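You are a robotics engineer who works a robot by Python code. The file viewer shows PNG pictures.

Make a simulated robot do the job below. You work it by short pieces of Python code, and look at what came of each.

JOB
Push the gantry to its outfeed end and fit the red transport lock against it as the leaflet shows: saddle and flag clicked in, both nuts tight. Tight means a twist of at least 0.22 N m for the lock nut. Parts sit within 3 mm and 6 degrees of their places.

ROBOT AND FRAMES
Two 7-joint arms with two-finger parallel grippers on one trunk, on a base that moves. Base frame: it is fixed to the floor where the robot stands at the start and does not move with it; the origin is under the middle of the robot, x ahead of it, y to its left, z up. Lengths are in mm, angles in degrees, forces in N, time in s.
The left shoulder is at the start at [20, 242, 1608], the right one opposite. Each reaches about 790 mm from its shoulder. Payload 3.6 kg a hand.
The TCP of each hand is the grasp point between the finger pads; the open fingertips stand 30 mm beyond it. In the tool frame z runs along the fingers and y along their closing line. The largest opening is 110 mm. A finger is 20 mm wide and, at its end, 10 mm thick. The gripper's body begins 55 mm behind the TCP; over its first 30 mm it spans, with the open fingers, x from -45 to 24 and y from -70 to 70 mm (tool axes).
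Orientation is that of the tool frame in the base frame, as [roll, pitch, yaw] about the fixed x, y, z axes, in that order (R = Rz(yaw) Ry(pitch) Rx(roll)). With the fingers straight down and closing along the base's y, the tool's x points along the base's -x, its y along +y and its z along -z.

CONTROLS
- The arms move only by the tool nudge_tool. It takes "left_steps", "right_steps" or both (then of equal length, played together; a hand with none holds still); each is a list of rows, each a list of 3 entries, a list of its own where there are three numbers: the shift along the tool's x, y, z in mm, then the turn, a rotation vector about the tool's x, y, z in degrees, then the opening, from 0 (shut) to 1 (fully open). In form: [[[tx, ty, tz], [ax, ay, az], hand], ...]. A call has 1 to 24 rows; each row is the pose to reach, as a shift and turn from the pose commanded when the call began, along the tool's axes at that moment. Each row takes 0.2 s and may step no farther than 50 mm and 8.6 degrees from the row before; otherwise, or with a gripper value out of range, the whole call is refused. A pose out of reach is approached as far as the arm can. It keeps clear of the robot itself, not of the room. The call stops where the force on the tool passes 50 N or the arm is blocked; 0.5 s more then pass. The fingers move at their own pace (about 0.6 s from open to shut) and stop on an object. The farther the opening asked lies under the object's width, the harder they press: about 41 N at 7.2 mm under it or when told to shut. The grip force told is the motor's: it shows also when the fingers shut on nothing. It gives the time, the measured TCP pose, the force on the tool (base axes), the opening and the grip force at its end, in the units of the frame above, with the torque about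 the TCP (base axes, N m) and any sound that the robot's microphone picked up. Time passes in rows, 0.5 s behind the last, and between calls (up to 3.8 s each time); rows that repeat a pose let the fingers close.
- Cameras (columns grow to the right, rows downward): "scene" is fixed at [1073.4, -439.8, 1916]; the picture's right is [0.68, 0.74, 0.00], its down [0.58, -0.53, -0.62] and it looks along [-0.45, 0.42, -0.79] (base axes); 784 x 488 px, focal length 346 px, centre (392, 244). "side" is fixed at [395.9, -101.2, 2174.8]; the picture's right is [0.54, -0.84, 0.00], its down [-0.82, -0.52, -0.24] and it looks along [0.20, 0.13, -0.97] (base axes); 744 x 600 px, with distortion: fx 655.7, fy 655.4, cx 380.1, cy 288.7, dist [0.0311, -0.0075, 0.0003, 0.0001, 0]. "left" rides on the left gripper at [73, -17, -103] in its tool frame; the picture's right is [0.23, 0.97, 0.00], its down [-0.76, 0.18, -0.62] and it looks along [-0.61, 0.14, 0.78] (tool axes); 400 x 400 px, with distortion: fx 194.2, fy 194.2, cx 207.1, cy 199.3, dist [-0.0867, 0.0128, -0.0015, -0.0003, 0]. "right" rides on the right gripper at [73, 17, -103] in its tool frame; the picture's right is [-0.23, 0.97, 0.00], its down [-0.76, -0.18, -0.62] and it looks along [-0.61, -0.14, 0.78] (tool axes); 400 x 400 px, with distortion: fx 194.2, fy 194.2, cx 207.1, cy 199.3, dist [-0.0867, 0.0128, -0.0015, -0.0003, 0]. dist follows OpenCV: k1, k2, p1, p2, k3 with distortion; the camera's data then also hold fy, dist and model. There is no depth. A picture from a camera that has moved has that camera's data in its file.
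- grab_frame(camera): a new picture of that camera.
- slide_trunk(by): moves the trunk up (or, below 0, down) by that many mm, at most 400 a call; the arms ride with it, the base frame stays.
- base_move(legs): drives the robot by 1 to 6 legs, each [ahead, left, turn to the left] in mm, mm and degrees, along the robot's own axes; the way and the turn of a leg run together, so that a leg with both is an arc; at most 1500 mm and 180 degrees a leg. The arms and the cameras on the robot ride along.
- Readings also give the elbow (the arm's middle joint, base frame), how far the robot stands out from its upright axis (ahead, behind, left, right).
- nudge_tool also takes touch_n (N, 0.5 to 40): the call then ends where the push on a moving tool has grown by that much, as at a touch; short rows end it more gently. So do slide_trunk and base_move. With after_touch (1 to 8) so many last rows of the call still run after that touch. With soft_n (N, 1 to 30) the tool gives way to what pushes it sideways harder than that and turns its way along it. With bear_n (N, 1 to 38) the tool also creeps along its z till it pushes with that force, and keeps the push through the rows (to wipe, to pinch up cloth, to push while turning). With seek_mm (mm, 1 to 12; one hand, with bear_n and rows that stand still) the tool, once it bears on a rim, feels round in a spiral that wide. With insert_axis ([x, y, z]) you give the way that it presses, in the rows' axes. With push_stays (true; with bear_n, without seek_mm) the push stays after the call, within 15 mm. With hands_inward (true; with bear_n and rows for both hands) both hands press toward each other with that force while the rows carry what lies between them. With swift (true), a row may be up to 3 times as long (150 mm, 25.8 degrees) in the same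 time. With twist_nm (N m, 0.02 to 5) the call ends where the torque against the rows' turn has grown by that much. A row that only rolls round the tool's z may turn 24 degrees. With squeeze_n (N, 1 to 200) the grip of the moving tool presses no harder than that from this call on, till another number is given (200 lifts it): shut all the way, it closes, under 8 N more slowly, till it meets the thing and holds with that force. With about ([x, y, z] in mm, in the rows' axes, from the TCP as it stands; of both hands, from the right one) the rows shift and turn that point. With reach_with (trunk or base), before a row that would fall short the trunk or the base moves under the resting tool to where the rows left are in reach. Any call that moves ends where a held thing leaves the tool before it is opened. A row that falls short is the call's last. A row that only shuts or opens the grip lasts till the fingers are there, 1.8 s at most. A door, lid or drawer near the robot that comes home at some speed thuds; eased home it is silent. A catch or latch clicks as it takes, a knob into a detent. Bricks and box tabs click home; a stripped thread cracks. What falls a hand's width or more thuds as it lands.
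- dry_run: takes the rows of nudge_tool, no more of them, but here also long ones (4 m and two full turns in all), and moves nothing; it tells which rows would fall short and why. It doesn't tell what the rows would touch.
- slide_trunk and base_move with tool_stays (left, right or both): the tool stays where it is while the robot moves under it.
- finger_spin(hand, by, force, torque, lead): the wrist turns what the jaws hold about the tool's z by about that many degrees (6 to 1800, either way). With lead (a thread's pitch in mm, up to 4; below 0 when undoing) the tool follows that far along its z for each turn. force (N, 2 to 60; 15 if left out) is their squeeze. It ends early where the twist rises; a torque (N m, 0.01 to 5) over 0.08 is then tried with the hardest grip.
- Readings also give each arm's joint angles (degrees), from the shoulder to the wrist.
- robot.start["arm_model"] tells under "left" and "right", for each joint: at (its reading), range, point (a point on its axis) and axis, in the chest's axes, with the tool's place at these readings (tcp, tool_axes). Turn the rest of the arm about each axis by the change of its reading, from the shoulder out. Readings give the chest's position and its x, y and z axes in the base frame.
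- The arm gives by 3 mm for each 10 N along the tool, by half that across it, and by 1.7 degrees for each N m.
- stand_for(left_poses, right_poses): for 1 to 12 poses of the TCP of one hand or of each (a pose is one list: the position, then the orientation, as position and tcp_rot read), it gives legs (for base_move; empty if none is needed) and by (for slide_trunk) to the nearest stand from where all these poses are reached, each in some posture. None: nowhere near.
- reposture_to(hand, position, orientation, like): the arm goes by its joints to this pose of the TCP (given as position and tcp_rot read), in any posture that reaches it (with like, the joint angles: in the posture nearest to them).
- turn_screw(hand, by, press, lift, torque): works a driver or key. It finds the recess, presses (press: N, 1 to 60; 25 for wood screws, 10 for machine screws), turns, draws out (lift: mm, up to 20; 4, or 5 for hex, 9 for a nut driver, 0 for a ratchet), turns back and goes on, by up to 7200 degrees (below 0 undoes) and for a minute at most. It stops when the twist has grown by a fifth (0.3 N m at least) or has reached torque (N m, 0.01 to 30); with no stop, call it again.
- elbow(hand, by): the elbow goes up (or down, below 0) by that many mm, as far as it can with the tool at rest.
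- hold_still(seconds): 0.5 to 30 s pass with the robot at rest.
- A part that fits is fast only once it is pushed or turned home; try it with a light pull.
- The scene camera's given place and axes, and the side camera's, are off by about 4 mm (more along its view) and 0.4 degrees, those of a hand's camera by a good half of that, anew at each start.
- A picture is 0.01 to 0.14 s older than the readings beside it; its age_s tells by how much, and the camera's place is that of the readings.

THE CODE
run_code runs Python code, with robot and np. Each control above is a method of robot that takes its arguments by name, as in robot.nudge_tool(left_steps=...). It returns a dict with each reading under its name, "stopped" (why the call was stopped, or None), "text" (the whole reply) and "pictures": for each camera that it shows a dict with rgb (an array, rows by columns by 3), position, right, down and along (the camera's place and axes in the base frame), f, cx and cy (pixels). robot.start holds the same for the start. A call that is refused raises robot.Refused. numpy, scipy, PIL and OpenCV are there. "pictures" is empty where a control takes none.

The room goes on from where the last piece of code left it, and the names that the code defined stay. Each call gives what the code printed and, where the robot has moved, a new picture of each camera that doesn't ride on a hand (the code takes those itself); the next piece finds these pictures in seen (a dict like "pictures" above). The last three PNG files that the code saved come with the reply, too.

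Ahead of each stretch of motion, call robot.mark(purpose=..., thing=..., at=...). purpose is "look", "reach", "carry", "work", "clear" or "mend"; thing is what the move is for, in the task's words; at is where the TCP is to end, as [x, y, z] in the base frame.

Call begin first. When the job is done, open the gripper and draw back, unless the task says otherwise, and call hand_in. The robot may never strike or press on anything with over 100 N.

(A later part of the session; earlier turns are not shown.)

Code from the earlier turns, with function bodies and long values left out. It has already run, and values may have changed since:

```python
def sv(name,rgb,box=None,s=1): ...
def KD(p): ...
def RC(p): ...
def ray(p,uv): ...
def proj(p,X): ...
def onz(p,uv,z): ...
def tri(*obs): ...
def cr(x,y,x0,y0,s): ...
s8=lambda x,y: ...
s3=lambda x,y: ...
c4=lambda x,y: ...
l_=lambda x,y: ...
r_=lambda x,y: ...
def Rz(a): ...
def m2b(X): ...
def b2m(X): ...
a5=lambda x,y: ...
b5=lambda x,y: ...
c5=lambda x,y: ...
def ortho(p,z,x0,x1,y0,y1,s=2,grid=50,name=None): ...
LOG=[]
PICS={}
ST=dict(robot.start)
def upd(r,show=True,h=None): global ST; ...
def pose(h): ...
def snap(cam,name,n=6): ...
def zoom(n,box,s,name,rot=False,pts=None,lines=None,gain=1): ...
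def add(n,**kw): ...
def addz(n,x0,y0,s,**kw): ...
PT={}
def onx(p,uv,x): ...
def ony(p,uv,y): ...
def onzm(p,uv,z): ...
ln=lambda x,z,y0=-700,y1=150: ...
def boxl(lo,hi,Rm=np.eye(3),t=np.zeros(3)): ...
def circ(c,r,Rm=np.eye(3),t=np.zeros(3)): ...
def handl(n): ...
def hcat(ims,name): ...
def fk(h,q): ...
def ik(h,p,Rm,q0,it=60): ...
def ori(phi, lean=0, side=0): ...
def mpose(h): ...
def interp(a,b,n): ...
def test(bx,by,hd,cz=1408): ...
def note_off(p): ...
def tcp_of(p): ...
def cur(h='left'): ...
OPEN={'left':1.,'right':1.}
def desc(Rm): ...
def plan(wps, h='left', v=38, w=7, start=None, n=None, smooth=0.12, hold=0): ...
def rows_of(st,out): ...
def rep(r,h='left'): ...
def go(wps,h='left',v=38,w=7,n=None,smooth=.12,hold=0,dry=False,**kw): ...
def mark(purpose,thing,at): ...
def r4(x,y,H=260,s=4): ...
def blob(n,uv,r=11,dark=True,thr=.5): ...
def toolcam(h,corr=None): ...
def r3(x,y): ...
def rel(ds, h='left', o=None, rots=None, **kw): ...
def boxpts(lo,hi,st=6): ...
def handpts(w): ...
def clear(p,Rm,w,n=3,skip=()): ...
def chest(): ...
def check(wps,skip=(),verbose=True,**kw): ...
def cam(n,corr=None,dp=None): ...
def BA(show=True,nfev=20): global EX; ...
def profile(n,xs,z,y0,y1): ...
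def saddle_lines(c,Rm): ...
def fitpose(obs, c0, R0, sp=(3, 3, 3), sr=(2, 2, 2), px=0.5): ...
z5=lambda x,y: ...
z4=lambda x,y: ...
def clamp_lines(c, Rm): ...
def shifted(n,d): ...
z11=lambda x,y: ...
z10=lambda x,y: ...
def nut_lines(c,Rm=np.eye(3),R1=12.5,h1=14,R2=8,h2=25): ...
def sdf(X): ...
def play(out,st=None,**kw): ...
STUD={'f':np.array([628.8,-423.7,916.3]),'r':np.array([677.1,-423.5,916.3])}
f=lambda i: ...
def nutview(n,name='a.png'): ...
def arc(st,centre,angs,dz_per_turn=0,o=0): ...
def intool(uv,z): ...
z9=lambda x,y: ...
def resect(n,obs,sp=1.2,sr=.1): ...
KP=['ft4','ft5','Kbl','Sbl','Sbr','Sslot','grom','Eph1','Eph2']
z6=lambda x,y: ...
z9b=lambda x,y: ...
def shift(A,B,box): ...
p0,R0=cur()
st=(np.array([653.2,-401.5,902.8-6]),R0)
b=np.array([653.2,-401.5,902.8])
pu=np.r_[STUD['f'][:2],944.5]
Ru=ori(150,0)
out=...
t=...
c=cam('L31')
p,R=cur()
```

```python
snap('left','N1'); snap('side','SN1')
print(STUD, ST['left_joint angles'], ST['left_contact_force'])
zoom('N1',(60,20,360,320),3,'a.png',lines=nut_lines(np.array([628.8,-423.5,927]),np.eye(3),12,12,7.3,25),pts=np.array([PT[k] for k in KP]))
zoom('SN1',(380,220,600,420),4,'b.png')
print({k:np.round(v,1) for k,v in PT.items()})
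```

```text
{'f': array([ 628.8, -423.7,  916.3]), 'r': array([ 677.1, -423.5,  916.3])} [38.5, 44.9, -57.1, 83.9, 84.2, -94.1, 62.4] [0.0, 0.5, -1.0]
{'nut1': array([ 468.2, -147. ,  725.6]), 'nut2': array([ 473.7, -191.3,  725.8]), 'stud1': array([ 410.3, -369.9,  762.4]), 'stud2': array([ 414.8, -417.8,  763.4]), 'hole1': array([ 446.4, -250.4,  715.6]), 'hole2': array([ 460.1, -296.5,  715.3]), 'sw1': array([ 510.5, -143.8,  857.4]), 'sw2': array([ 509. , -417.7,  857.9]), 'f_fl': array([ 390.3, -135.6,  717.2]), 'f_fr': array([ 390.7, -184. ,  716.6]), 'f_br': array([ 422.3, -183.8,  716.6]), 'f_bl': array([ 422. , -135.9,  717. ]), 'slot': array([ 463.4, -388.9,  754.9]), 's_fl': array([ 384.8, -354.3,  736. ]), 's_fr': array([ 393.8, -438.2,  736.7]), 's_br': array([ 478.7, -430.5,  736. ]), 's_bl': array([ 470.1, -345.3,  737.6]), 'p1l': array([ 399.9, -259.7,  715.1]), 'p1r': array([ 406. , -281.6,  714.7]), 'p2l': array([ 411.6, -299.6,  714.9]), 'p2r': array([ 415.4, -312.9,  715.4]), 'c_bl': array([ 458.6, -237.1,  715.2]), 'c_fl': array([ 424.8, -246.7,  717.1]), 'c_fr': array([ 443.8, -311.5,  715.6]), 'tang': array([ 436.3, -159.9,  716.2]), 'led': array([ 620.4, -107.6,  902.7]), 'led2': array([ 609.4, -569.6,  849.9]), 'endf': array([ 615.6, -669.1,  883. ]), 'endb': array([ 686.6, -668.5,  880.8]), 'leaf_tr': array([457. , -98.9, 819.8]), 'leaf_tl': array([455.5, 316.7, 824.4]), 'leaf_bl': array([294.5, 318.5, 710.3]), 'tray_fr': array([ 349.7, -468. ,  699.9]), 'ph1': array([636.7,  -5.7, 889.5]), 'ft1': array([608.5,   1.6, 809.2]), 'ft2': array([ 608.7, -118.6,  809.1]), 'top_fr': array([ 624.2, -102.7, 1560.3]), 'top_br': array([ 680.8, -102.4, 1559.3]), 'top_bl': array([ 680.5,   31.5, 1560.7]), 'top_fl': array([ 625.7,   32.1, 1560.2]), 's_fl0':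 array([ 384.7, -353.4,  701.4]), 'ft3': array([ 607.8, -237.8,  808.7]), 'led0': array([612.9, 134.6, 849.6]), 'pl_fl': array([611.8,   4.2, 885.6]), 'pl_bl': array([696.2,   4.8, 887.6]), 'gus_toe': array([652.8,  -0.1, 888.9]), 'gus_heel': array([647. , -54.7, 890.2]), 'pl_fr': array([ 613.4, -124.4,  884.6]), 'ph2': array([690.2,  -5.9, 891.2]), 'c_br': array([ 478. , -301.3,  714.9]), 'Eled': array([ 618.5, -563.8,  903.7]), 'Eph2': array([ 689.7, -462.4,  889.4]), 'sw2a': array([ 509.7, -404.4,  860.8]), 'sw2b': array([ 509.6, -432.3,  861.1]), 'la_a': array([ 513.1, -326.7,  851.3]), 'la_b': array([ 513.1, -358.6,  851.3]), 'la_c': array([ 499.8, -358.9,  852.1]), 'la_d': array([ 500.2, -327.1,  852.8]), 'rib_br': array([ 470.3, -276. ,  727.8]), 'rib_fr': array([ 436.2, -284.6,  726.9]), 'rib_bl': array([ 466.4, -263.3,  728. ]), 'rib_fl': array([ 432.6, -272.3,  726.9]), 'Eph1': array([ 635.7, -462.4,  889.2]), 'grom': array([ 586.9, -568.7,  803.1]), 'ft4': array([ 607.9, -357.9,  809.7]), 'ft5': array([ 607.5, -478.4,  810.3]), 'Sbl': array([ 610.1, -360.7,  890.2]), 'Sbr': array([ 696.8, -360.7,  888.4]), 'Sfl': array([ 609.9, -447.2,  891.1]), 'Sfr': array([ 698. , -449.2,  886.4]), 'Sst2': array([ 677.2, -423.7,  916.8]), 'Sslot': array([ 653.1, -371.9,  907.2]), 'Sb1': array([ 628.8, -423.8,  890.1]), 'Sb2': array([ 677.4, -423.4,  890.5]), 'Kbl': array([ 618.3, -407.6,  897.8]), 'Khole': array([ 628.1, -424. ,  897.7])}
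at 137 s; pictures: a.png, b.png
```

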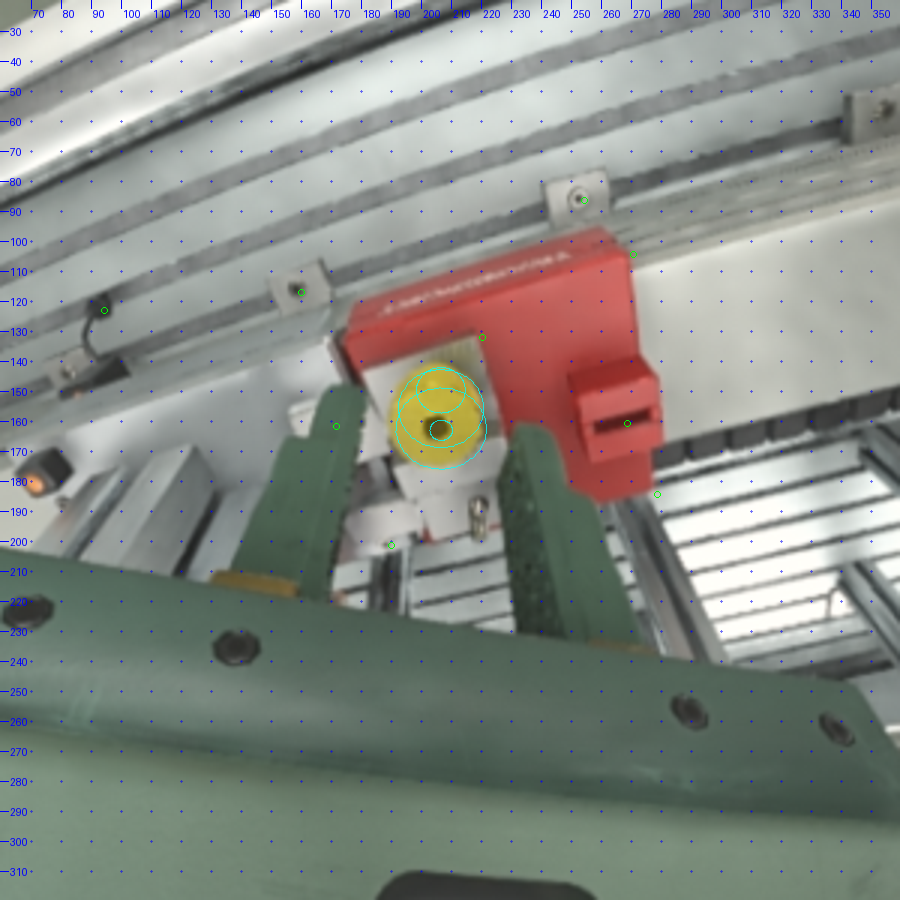

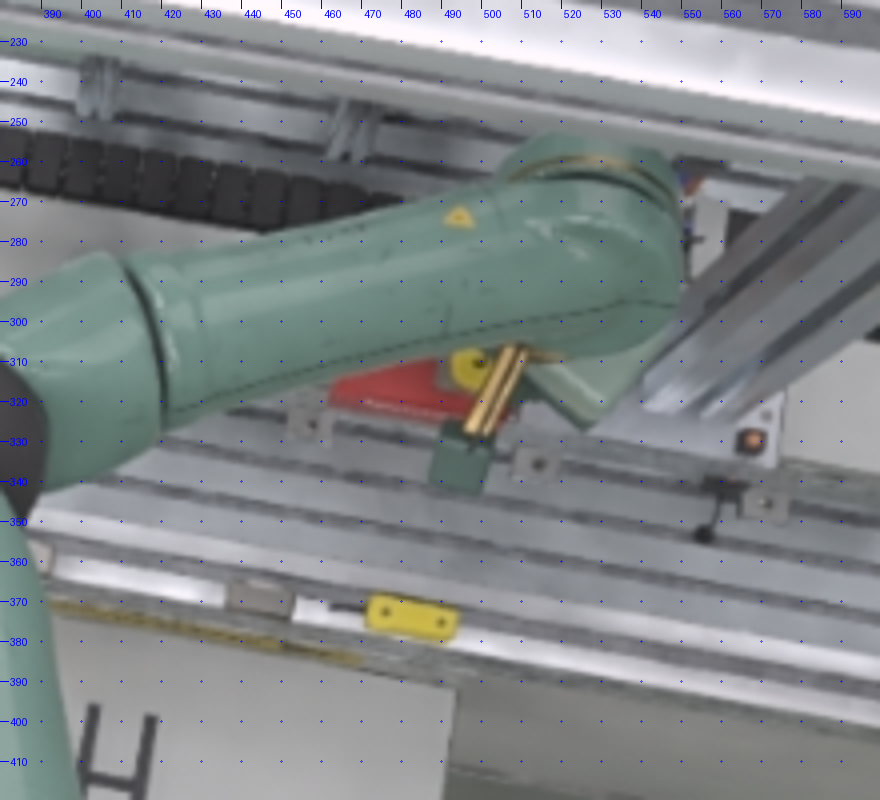

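```python
print([j['range'] for j in robot.start['arm_model']['left']['joints']] if 'joints' in robot.start['arm_model']['left'] else robot.start['arm_model']['left'])
display=zoom('N1',(150,70,290,210),6,'a.png',gain=1.0)
t=resect('N1',[(PT['ft4'],(252.5,85.5)),(PT['ft5'],(158.3,116.3)),(PT['grom'],(92.3,121.8)),(PT['Kbl'],(218,131.5)),(PT['Sslot'],(267,160.3))]); print(t)
print(onzm('N1',(205.4,162.0),927))
C=np.array([629.3,-423.6,944.5])
check([(C,ori(195),.33)],w=8)
```

```text
{'at': [12.93, -5.56, -16.08, 82.48, 38.59, -118.86, 56.98], 'range': [[-66.0, 170.0], [-23.0, 147.0], [-147.0, 147.0], [2.0, 144.0], [-164.0, 164.0], [-164.0, 164.0], [-172.0, 172.0]], 'point': [[19.4, 173.8, 0.2], [19.4, 241.9, 0.2], [40.3, 232.8, -90.6], [116.2, 203.6, -295.4], [206.8, 175.5, -313.9], [393.1, 119.5, -291.9], [393.2, 119.5, -346.9]], 'axis': [[0.0, -1.0, 0.0001], [0.9746, 0.0, 0.2241], [-0.2231, 0.0969, 0.97], [-0.2908, -0.9564, 0.0287], [-0.9516, 0.286, -0.1126], [-0.7265, -0.4718, 0.4996], [-0.0009, 0.0, 1.0]], 'slides': [False, False, False, False, False, False, False], 'tcp': [393.3, 119.5, -481.9], 'tool_axes': [[-1.0, 0.0001, -0.0009], [0.0001, 1.0, 0.0], [0.0009, 0.0, -1.0]]}
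res [ 0.1  0.2 -0.1  0.1  0.   0.3  0.1 -0.3 -0.1 -0.2] dp [-0.71  0.35 -1.21]
[ 630.12 -423.63  960.98]
Traceback (most recent call last):
  File "code10", line 6, in onzm
    def onzm(p,uv,z): return b2m(onz(p,uv,z))
                                 ~~~^^^^^^^^
  File "code3", line 24, in onz
    o,d=ray(p,uv); return o+d*(z-o[2])/d[2]
        ~~~^^^^^^
  File "code3", line 12, in ray
    K,D=KD(p)
        ~~^^^
  File "code3", line 6, in KD
    K=np.array([[p['f'],0,p['cx']],[0,p.get('fy',p['f']),p['cy']],[0,0,1.]])
                 ~^^^^^
TypeError: string indices must be integers, not 'str'
at 137 s; pictures: a.png
```

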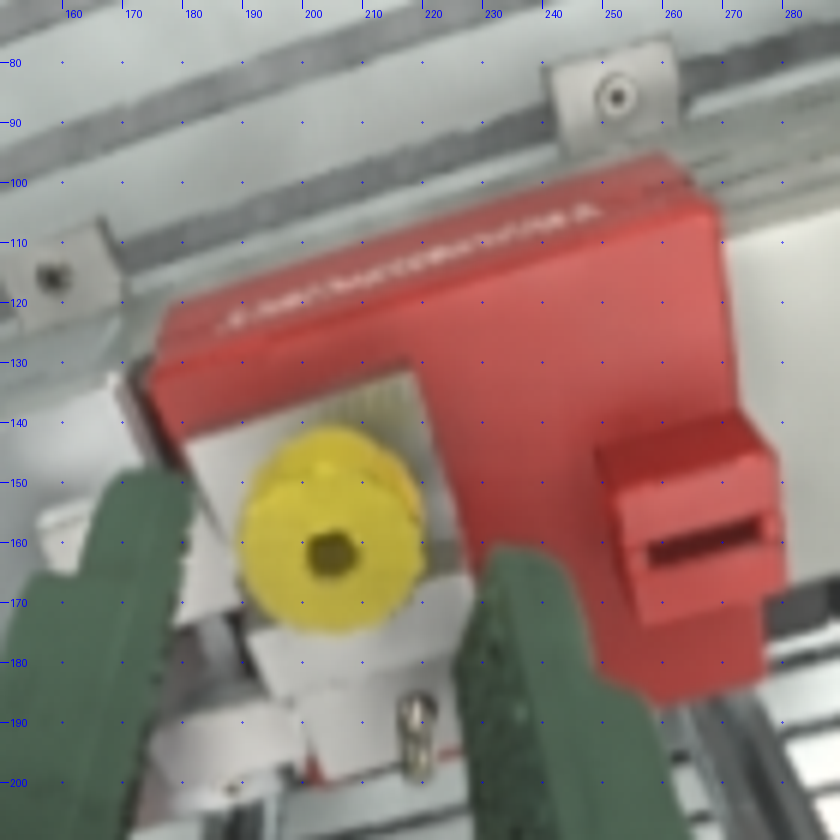

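```python
for z in (929,927,925,923): print(onzm(cam('N1'),(204.8,162.0),z))
C=np.array([629.4,-423.8,945.5])
check([(C,ori(195),.33)],w=8)
c,Rc=chest(); q=ST['left_joint angles']
for ph in (150,180,200,180,150,120,90,60,30,0):
    q,e=ik('left',Rc.T@(C-c),Rc.T@ori(ph),q); print(ph,q.round(),round(e,1),clear(C+[-.7,.3,-1.2],ori(ph),36,2))
print([ (l[0] if isinstance(l,tuple) else str(l)[:600]) for l in LOG[-1:]])
```

```text
[ 627.8 -422.6  929. ]
[ 628.79 -422.92  927.  ]
[ 629.79 -423.23  925.  ]
[ 630.78 -423.55  923.  ]
[ 631. -424.  961.] [152.  -0.  -0.] 0.33 [ 38.  45. -57.  84.  84. -94.  65.] 0 [ 488. -184. 1226.] [(15.0, 'wrist', 'sleeve')]
[ 631. -424.  959.] [158.  -0.  -0.] 0.33 [ 38.  45. -57.  84.  84. -94.  70.] 0 [ 487. -185. 1225.] [(15.3, 'wrist', 'sleeve')]
[ 630. -424.  956.] [165.  -0.  -0.] 0.33 [ 38.  44. -57.  83.  83. -93.  77.] 0 [ 486. -186. 1223.] [(15.3, 'wrist', 'sleeve')]
[ 630. -424.  954.] [172.  -0.  -0.] 0.33 [ 37.  44. -56.  83.  83. -93.  84.] 0 [ 485. -186. 1221.] [(15.6, 'wrist', 'sleeve')]
[ 630. -424.  951.] [179.  -0.  -0.] 0.33 [ 37.  44. -56.  82.  83. -93.  90.] 0 [ 484. -187. 1220.] [(16.2, 'wrist', 'sleeve')]
[ 630. -424.  949.] [186.  -0.  -0.] 0.33 [ 37.  44. -56.  82.  82. -92.  97.] 0 [ 483. -187. 1218.] [(15.9, 'fing', 'gusset')]
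[ 629. -424.  947.] [192.  -0.  -0.] 0.33 [ 36.  43. -55.  82.  82. -92. 103.] 0 [ 482. -188. 1217.] [(13.3, 'body', 'cable')]
[ 629. -424.  946.] [195.   0.   0.] 0.33 [ 36.  43. -55.  82.  82. -92. 105.] 0 [ 482. -188. 1216.] [(11.7, 'body', 'cable')]
every row is in reach
150 [ 37.  44. -57.  82.  82. -91.  60.] 0.0 [(17.5, 'wrist', 'sleeve'), (23.1, 'motor', 'cable')]
180 [ 36.  43. -56.  82.  82. -92.  90.] 0.1 [(15.9, 'fing', 'gusset'), (17.5, 'wrist', 'sleeve')]
200 [ 36.  43. -55.  82.  81. -92. 110.] 0.1 [(10.6, 'body', 'cable'), (16.2, 'fing', 'gusset')]
180 [ 36.  43. -56.  82.  82. -92.  90.] 0.1 [(15.9, 'fing', 'gusset'), (17.5, 'wrist', 'sleeve')]
150 [ 37.  44. -57.  82.  82. -91.  60.] 0.1 [(17.5, 'wrist', 'sleeve'), (23.1, 'motor', 'cable')]
120 [ 38.  44. -59.  82.  82. -90.  31.] 0.1 [(17.6, 'wrist', 'sleeve'), (22.2, 'motor', 'cable')]
90 [ 39.  44. -60.  82.  83. -90.   1.] 0.1 [(17.4, 'wrist', 'sleeve'), (20.8, 'body', 'cable')]
60 [ 39.  45. -61.  82.  83. -89. -29.] 0.1 [(13.1, 'body', 'cable'), (17.3, 'fing', 'gusset')]
30 [ 40.  45. -62.  82.  83. -88. -59.] 0.1 [(11.7, 'body', 'cable'), (16.5, 'fing', 'gusset')]
0 [ 41.  45. -63.  82.  84. -88. -89.] 0.1 [(15.9, 'fing', 'gusset'), (17.6, 'wrist', 'sleeve')]
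['{\'stopped\': None, \'text\': "clock: 136.9\\nleft_position: [744.1, -154.7, 962.3]\\nleft_tcp_rot: [179.7, -0.2, 172.0]\\nleft_contact_force: [0.0, 0.5, -1.0]\\nleft_moment: [0.0, -0.04, 0.01]\\nleft_gripper_width: 36.5\\nleft_gripper_force: 0.0\\nleft_joint angles: [38.5, 44.9, -57.1, 83.9, 84.2, -94.1, 62.4]\\nleft_elbow: [518.7, 12.5, 1228.4]\\nright_position: [632.7, -685.2, 955.1]\\nright_tcp_rot: [180.0, -0.1, 169.8]\\nright_contact_force: [-0.3, 1.1, 0.4]\\nright_moment: [0.0, 0.01, 0.0]\\nright_gripper_width: 109.9\\nright_gripper_force: 0.0\\nright_joint angles: [41.3, 37.2, -65.5, 88.5, 81.1, -96.2, 7']
at 137 s; pictures: scene, side
```

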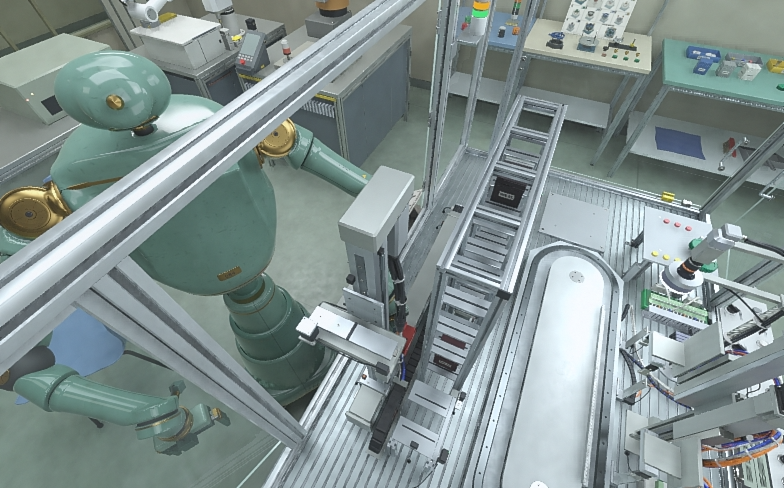

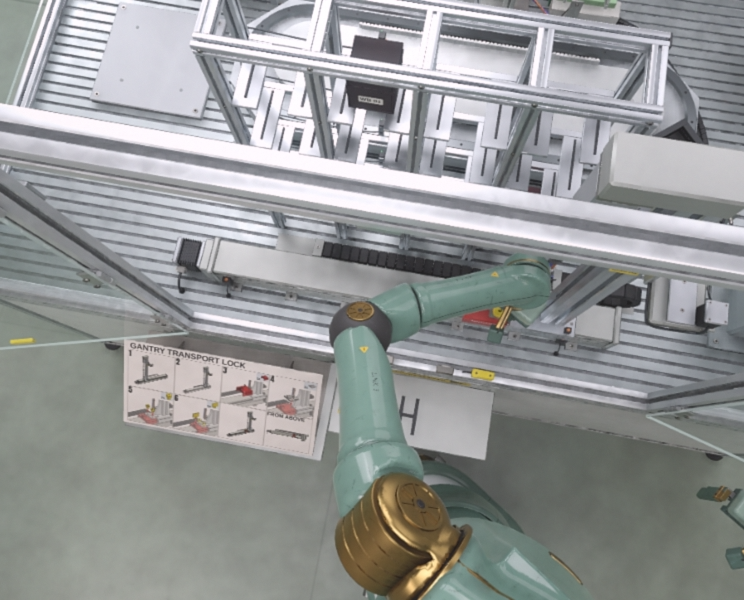

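```python
C=np.array([629.5,-423.5,945.2])
mark('reach','front lock nut',C)
r=go([(C,ori(180),.31)],w=8)
snap('left','N2')
zoom('N2',(140,80,280,220),6,'a.png',lines=nut_lines(np.array([629.5,-423.4,928.2]),np.eye(3),12,12,7.3,25)[:1])
```

```text
t 138.7 stopped None | pos [ 629.4 -422.8  944.6] phi/lean/side [180.4  -0.    0. ] F [-0.5 -0.3 -0.7] M [-0.01 -0.03 -0.04] w 33.5 0.0 q [36.3, 43.4, -55.8, 81.4, 81.7, -91.5, 90.3] elbow [ 483. -189. 1219.]
    left joints allow a turn about the tool's z of: [260.0, -80.0]
at 139 s; pictures: scene, side, a.png
```

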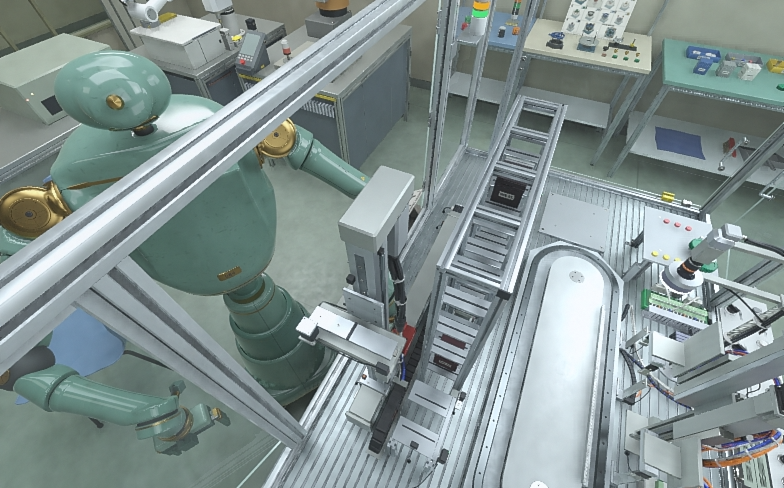

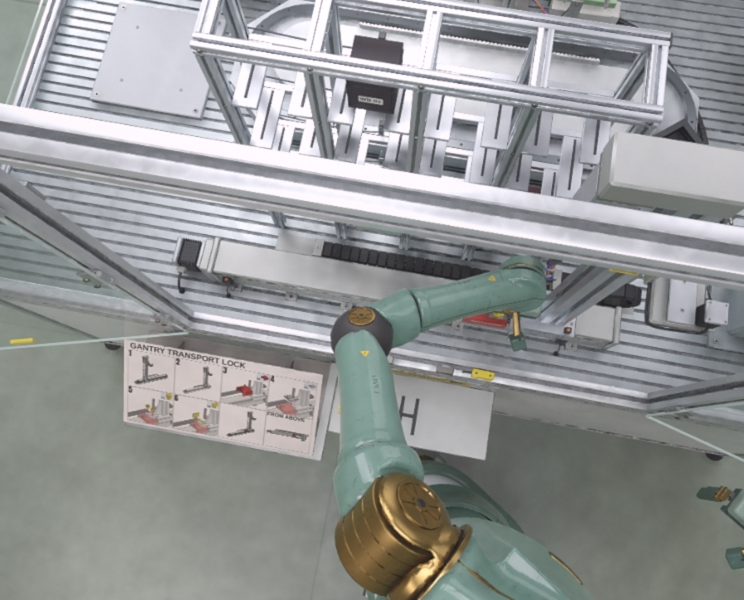

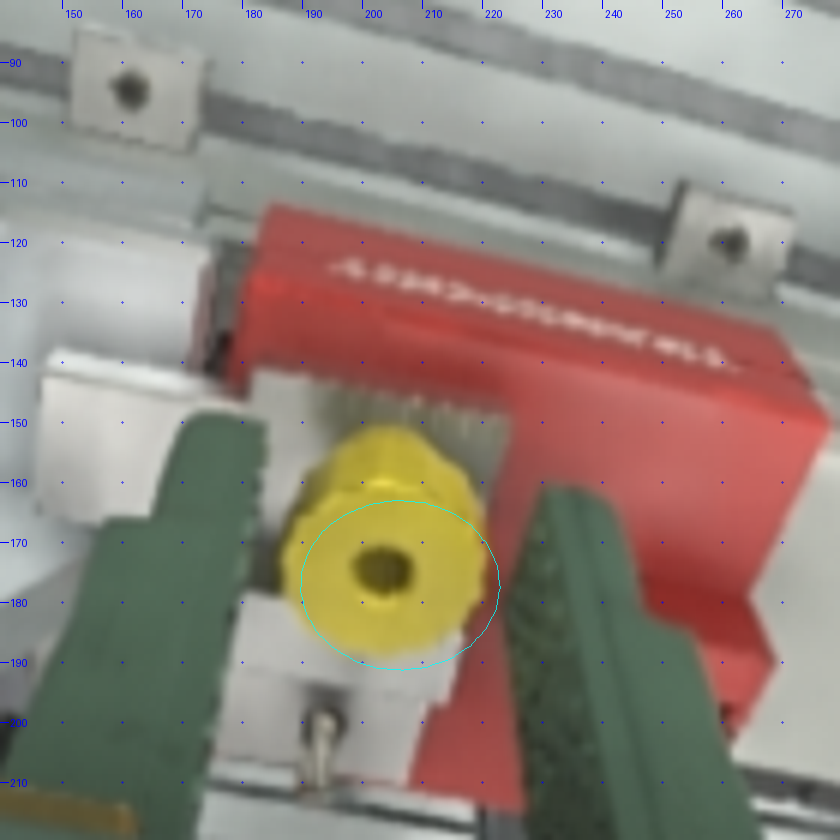

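```python
for z in (15,17,19,21): print(intool((203.4,174.7),z).round(2))
t=resect('N2',[(PT['ft4'],(261.2,120.2)),(PT['ft5'],(161.3,94.7)),(PT['Kbl'],(225.2,148.8)),(PT['Sbl'],(278.5,150.5))]); print(t)
for z in (929,927,925,923): print(onzm(cam('N2'),(203.4,174.7),z))
# finger tips in the tool frame
tc=toolcam('left')
for X in ([10,16.75,30],[10,-16.75,30],[0,0,17],[0,0,19]): print(X,proj(tc,np.array(X,float)))
```

```text
[ 1.14 -1.04 15.  ]
[-0.05 -0.8  17.  ]
[-1.25 -0.56 19.  ]
[-2.44 -0.32 21.  ]
res [ 0.3  0.2 -0.2 -0.2  0.1  0.4 -0.1 -1.2] dp [-0.8   0.15  0.22]
[ 628.64 -422.61  944.86]
[ 627.96 -423.55  929.  ]
[ 629.15 -423.3   927.  ]
[ 630.34 -423.06  925.  ]
[ 631.53 -422.81  923.  ]
[10, 16.75, 30] [229.11 159.22]
[10, -16.75, 30] [185.42 149.77]
[0, 0, 17] [204.5  174.85]
[0, 0, 19] [204.52 173.42]
at 139 s; pictures: none, as the robot has not moved
```

```python
mark('work','front lock nut',[629,-423.4,944])
r=rel([[0,-.6,0]]*3,o=[.25,.17,.17],squeeze_n=20)
snap('left','N3'); zoom('N3',(140,80,280,220),6,'a.png');
```

```text
t 140.0 stopped None | pos [ 629.6 -423.3  944.4] phi/lean/side [180.3   0.   -0. ] F [ 2.8 -2.4 -0.1] M [-0.06 -0.09 -0.04] w 24.0 18.3 q [36.3, 43.3, -55.8, 81.4, 81.6, -91.6, 90.4] elbow [ 483. -190. 1216.]
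    left_mean force: [2.88, -0.14, -0.03] | right_mean force: [0.06, -0.07, 0.11] | left joints allow a turn about the tool's z of: [260.0, -80.0]
at 140 s; pictures: scene, side, a.png
```

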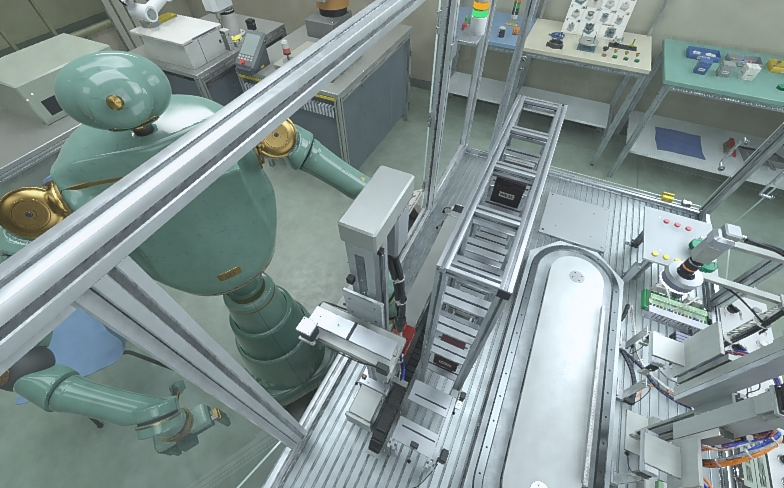

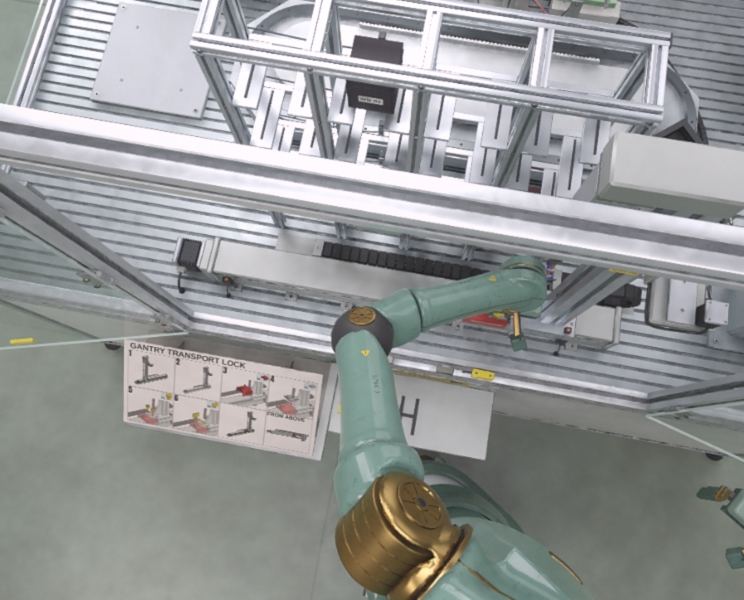

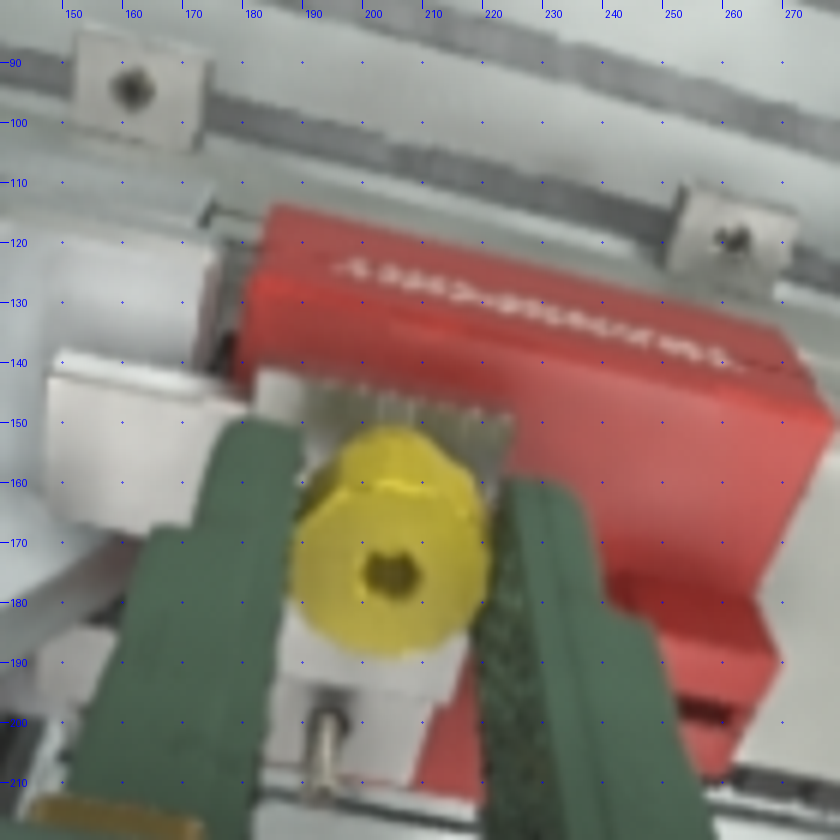

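```python
def roll(angs,dz=0,o=None,d=(0,0,0),**kw):
    # pure roll about the tool's z; dz mm per turn along it; d: extra machine shift spread over the rows
    p,Rm=cur(); o=OPEN['left'] if o is None else o; os=o if isinstance(o,list) else [o]*len(angs)
    rows=[[(np.array([0,0,dz*a/360])+Rm.T@np.array(d,float)*a/angs[-1]).tolist(),[0,0,float(a)],float(x)] for a,x in zip(angs,os)]
    r=robot.nudge_tool(left_steps=rows,**kw); OPEN['left']=os[-1]; return rep(r)
r=roll([8,22,38,54,70,82,90],dz=1.5,twist_nm=.12)
snap('left','N4'); zoom('N4',(140,80,280,220),6,'a.png');
```

```text
t 141.8 stopped None | pos [ 629.1 -425.1  944. ] phi/lean/side [90.3 -0.1  0. ] F [3.  2.2 0.5] M [ 0.03 -0.01  0.03] w 24.0 18.5 q [38.7, 44.2, -59.8, 81.2, 82.6, -89.5, 0.8] elbow [ 486. -187. 1225.]
    left joints allow a turn about the tool's z of: [170.0, -170.0]
at 142 s; pictures: scene, side, a.png
```

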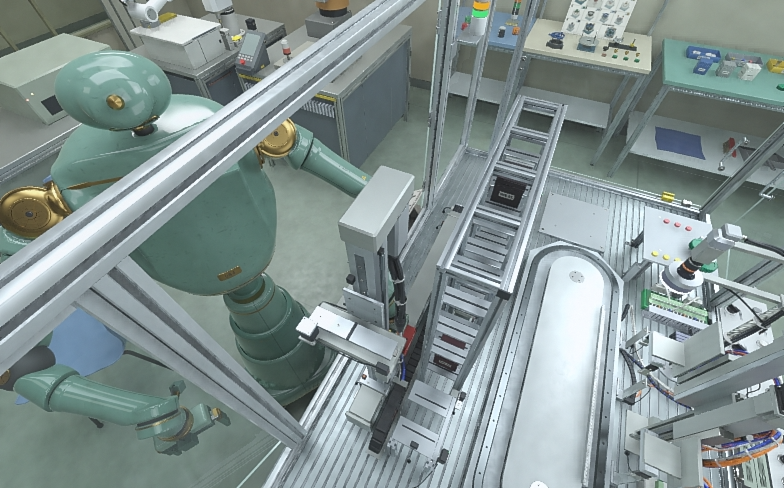

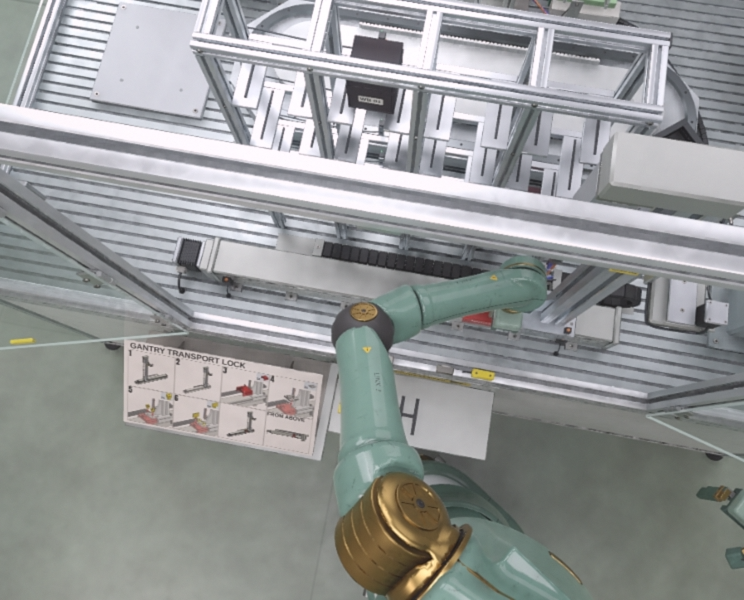

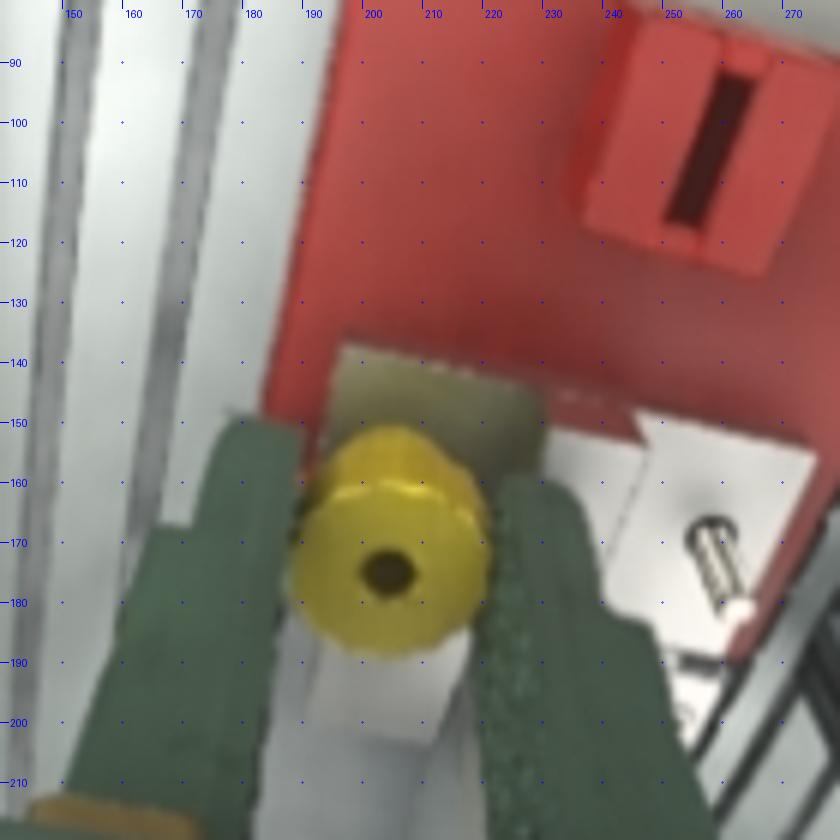

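```python
r=roll([8,22,38,54,70,82,90],dz=1.5,twist_nm=.12)
snap('left','N5'); zoom('N5',(140,80,280,220),6,'a.png');
```

```text
t 143.5 stopped None | pos [ 629.4 -423.2  944.3] phi/lean/side [ 0.3  0.  -0.1] F [ 4.   1.4 -0.5] M [ 0.1  -0.16  0.04] w 24.0 18.6 q [40.7, 45.0, -63.2, 81.2, 83.6, -87.5, -89.3] elbow [ 491. -187. 1232.]
    left joints allow a turn about the tool's z of: [80.0, -260.0]
at 143 s; pictures: scene, side, a.png
```

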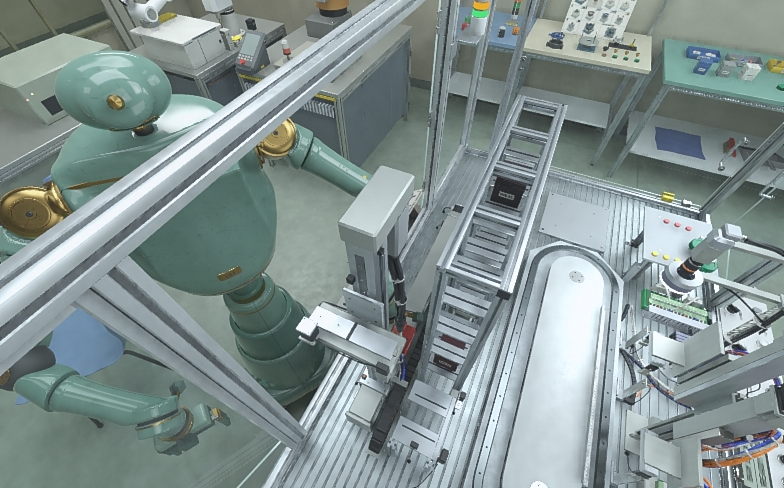

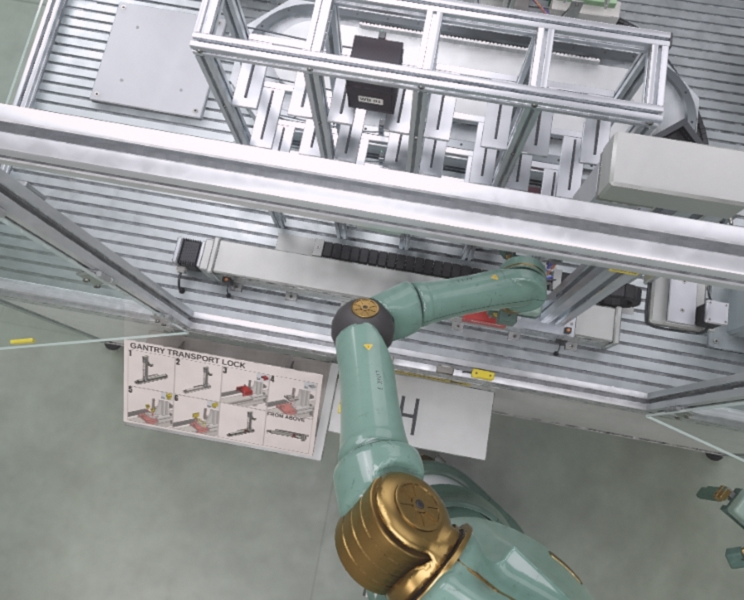

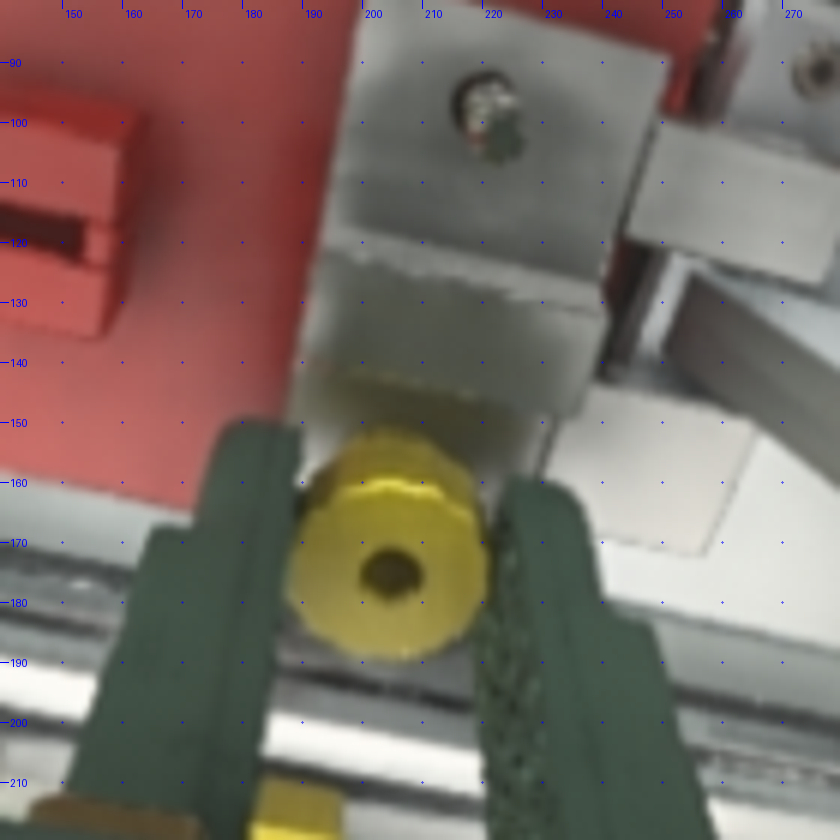

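```python
def back(a=180,d=(0,0,0),oc=.17,sq=20):
    p,Rm=cur(); n=int(np.ceil(a/23.5))+1
    k=np.arange(n); sp=np.minimum(1,np.minimum(k+1,n-k)/2.); s=np.cumsum(sp)/sp.sum()
    dd=Rm.T@np.array(d,float)
    rows=[[[0,0,0],[0,0,0],.31]]+[[(dd*x).tolist(),[0,0,-a*float(x)],.31] for x in s]+[[dd.tolist(),[0,0,-a],oc]]
    r=robot.nudge_tool(left_steps=rows,squeeze_n=sq); OPEN['left']=oc; return rep(r)
r=back(180,(.4,.1,.5))
ok=r['stopped'] is None and np.linalg.norm(r['left_contact_force'])<8
if ok:
    r=roll([8,24,42,60,78,96,114,132,150,168,180],dz=1.5,twist_nm=.12)
snap('left','N6'); zoom('N6',(140,80,280,220),6,'a.png');
```

```text
t 147.8 stopped None | pos [ 629.6 -422.4  943.3] phi/lean/side [180.2  -0.3   0. ] F [-1.3  0.4  1.1] M [0.03 0.01 0.  ] w 24.0 18.1 q [36.0, 42.9, -54.9, 80.9, 81.7, -92.2, 89.9] elbow [ 479. -190. 1218.]
    left joints allow a turn about the tool's z of: [260.0, -80.0]
t 150.4 stopped None | pos [ 628.8 -424.1  943.7] phi/lean/side [0.6 0.1 0.1] F [-0.1  1.   0.2] M [ 0.01 -0.02  0.02] w 24.3 17.7 q [40.3, 44.9, -62.6, 81.1, 83.4, -87.9, -89.1] elbow [ 490. -189. 1231.]
    left joints allow a turn about the tool's z of: [80.0, -260.0]
at 150 s; pictures: scene, side, a.png
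```

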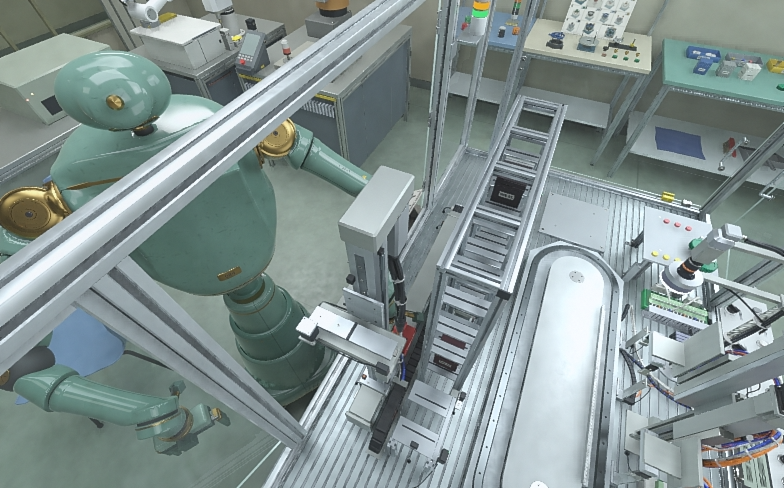

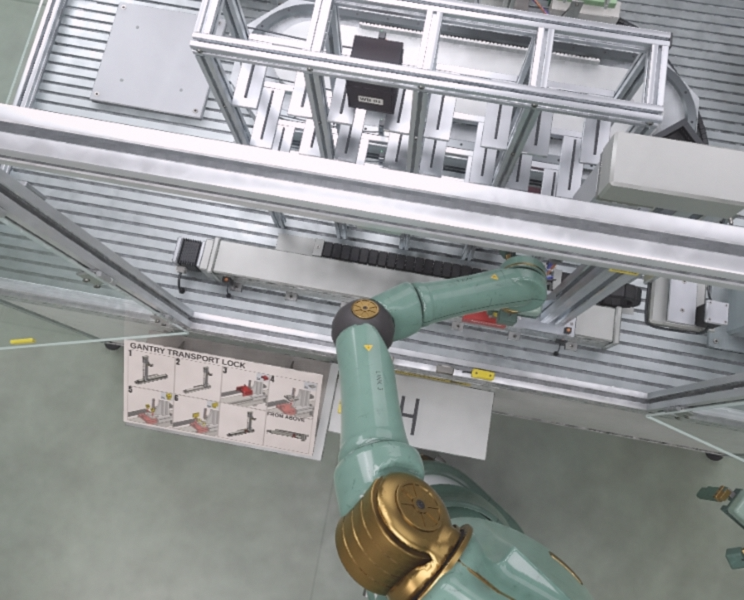

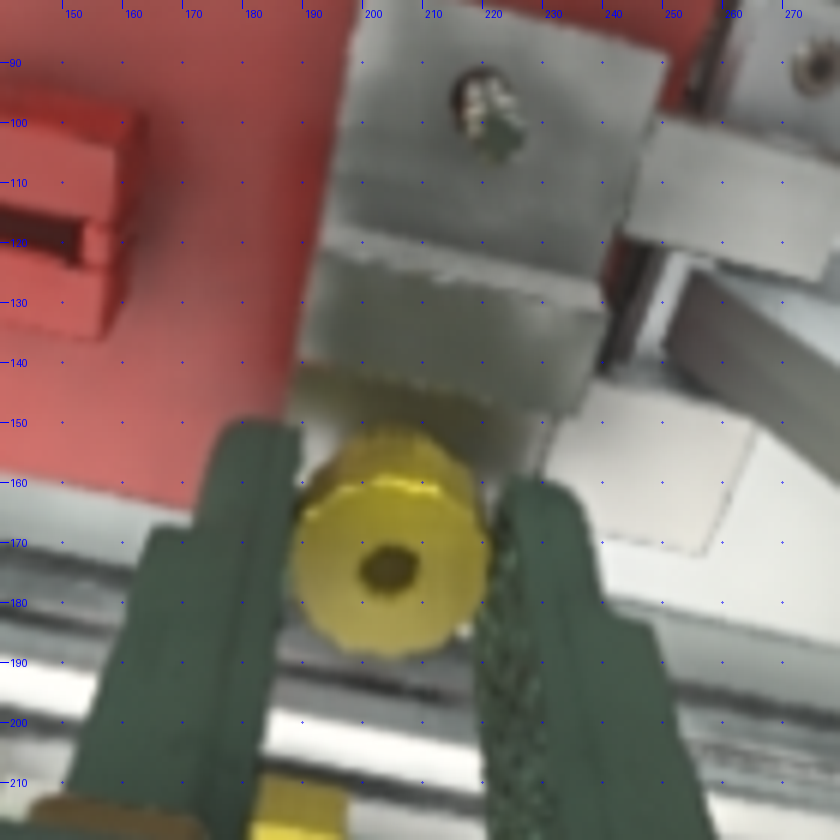

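```python
def heard(r): return [l for l in r['text'].split('\n') if 'sound' in l.lower() or 'hear' in l.lower()]
for i in range(3):
    r=back(180,(0,0,.75))
    if r['stopped'] or np.linalg.norm(r['left_contact_force'])>8 or heard(r): break
    r=roll([8,24,42,60,78,96,114,132,150,168,180],dz=1.5,twist_nm=.12)
    if r['stopped'] or np.linalg.norm(r['left_contact_force'])>8 or heard(r) or abs(r['left_moment'][2])>.1: break
snap('left','N7'); zoom('N7',(140,80,280,220),6,'a.png');
```

```text
t 153.8 stopped None | pos [ 627.7 -423.9  944.1] phi/lean/side [180.7  -0.4  -0. ] F [-0.1  1.   0.9] M [-0.02 -0.01 -0.05] w 24.2 18.0 q [35.6, 42.6, -54.1, 80.9, 81.5, -92.8, 90.2] elbow [ 480. -188. 1214.]
    left joints allow a turn about the tool's z of: [260.0, -80.0]
t 156.4 stopped None | pos [ 628.  -423.1  943.9] phi/lean/side [0.3 0.1 0.2] F [-1.   0.5  0.6] M [ 0.    0.03 -0.03] w 24.1 17.7 q [40.0, 44.7, -62.1, 81.1, 83.3, -88.3, -89.2] elbow [ 491. -189. 1232.]
    left joints allow a turn about the tool's z of: [80.0, -260.0]
t 159.8 stopped None | pos [ 628.  -422.   944.7] phi/lean/side [180.5   0.3   0.1] F [ 2.4 -0.2  1.5] M [ 0.15 -0.01 -0.02] w 24.0 17.5 q [36.1, 43.2, -55.4, 81.4, 81.1, -91.7, 90.6] elbow [ 482. -189. 1218.]
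    left joints allow a turn about the tool's z of: [260.0, -80.0]
t 162.5 stopped None | pos [ 628.4 -423.7  944.3] phi/lean/side [ 0.3  0.1 -0.1] F [-1.9  0.9 -1.6] M [ 0.02 -0.01  0.05] w 23.8 17.6 q [40.5, 44.9, -62.8, 81.1, 83.7, -87.8, -89.3] elbow [ 489. -187. 1232.]
    left joints allow a turn about the tool's z of: [80.0, -260.0]
t 165.7 stopped None | pos [ 628.7 -424.5  943.3] phi/lean/side [180.3   0.   -0. ] F [-1.5  2.4  1.1] M [ 0.03  0.01 -0.01] w 23.9 16.9 q [35.7, 42.9, -54.5, 81.3, 81.2, -92.5, 90.2] elbow [ 481. -193. 1213.]
    left joints allow a turn about the tool's z of: [260.0, -80.0]
t 168.3 stopped None | pos [ 629.4 -422.8  943.4] phi/lean/side [ 0.3 -0.2 -0.1] F [2.5 0.1 1.6] M [0.08 0.02 0.06] w 23.9 17.3 q [40.1, 45.0, -62.3, 81.4, 83.2, -87.9, -89.2] elbow [ 490. -188. 1228.]
    left joints allow a turn about the tool's z of: [80.0, -260.0]
at 168 s; pictures: scene, side, a.png
```

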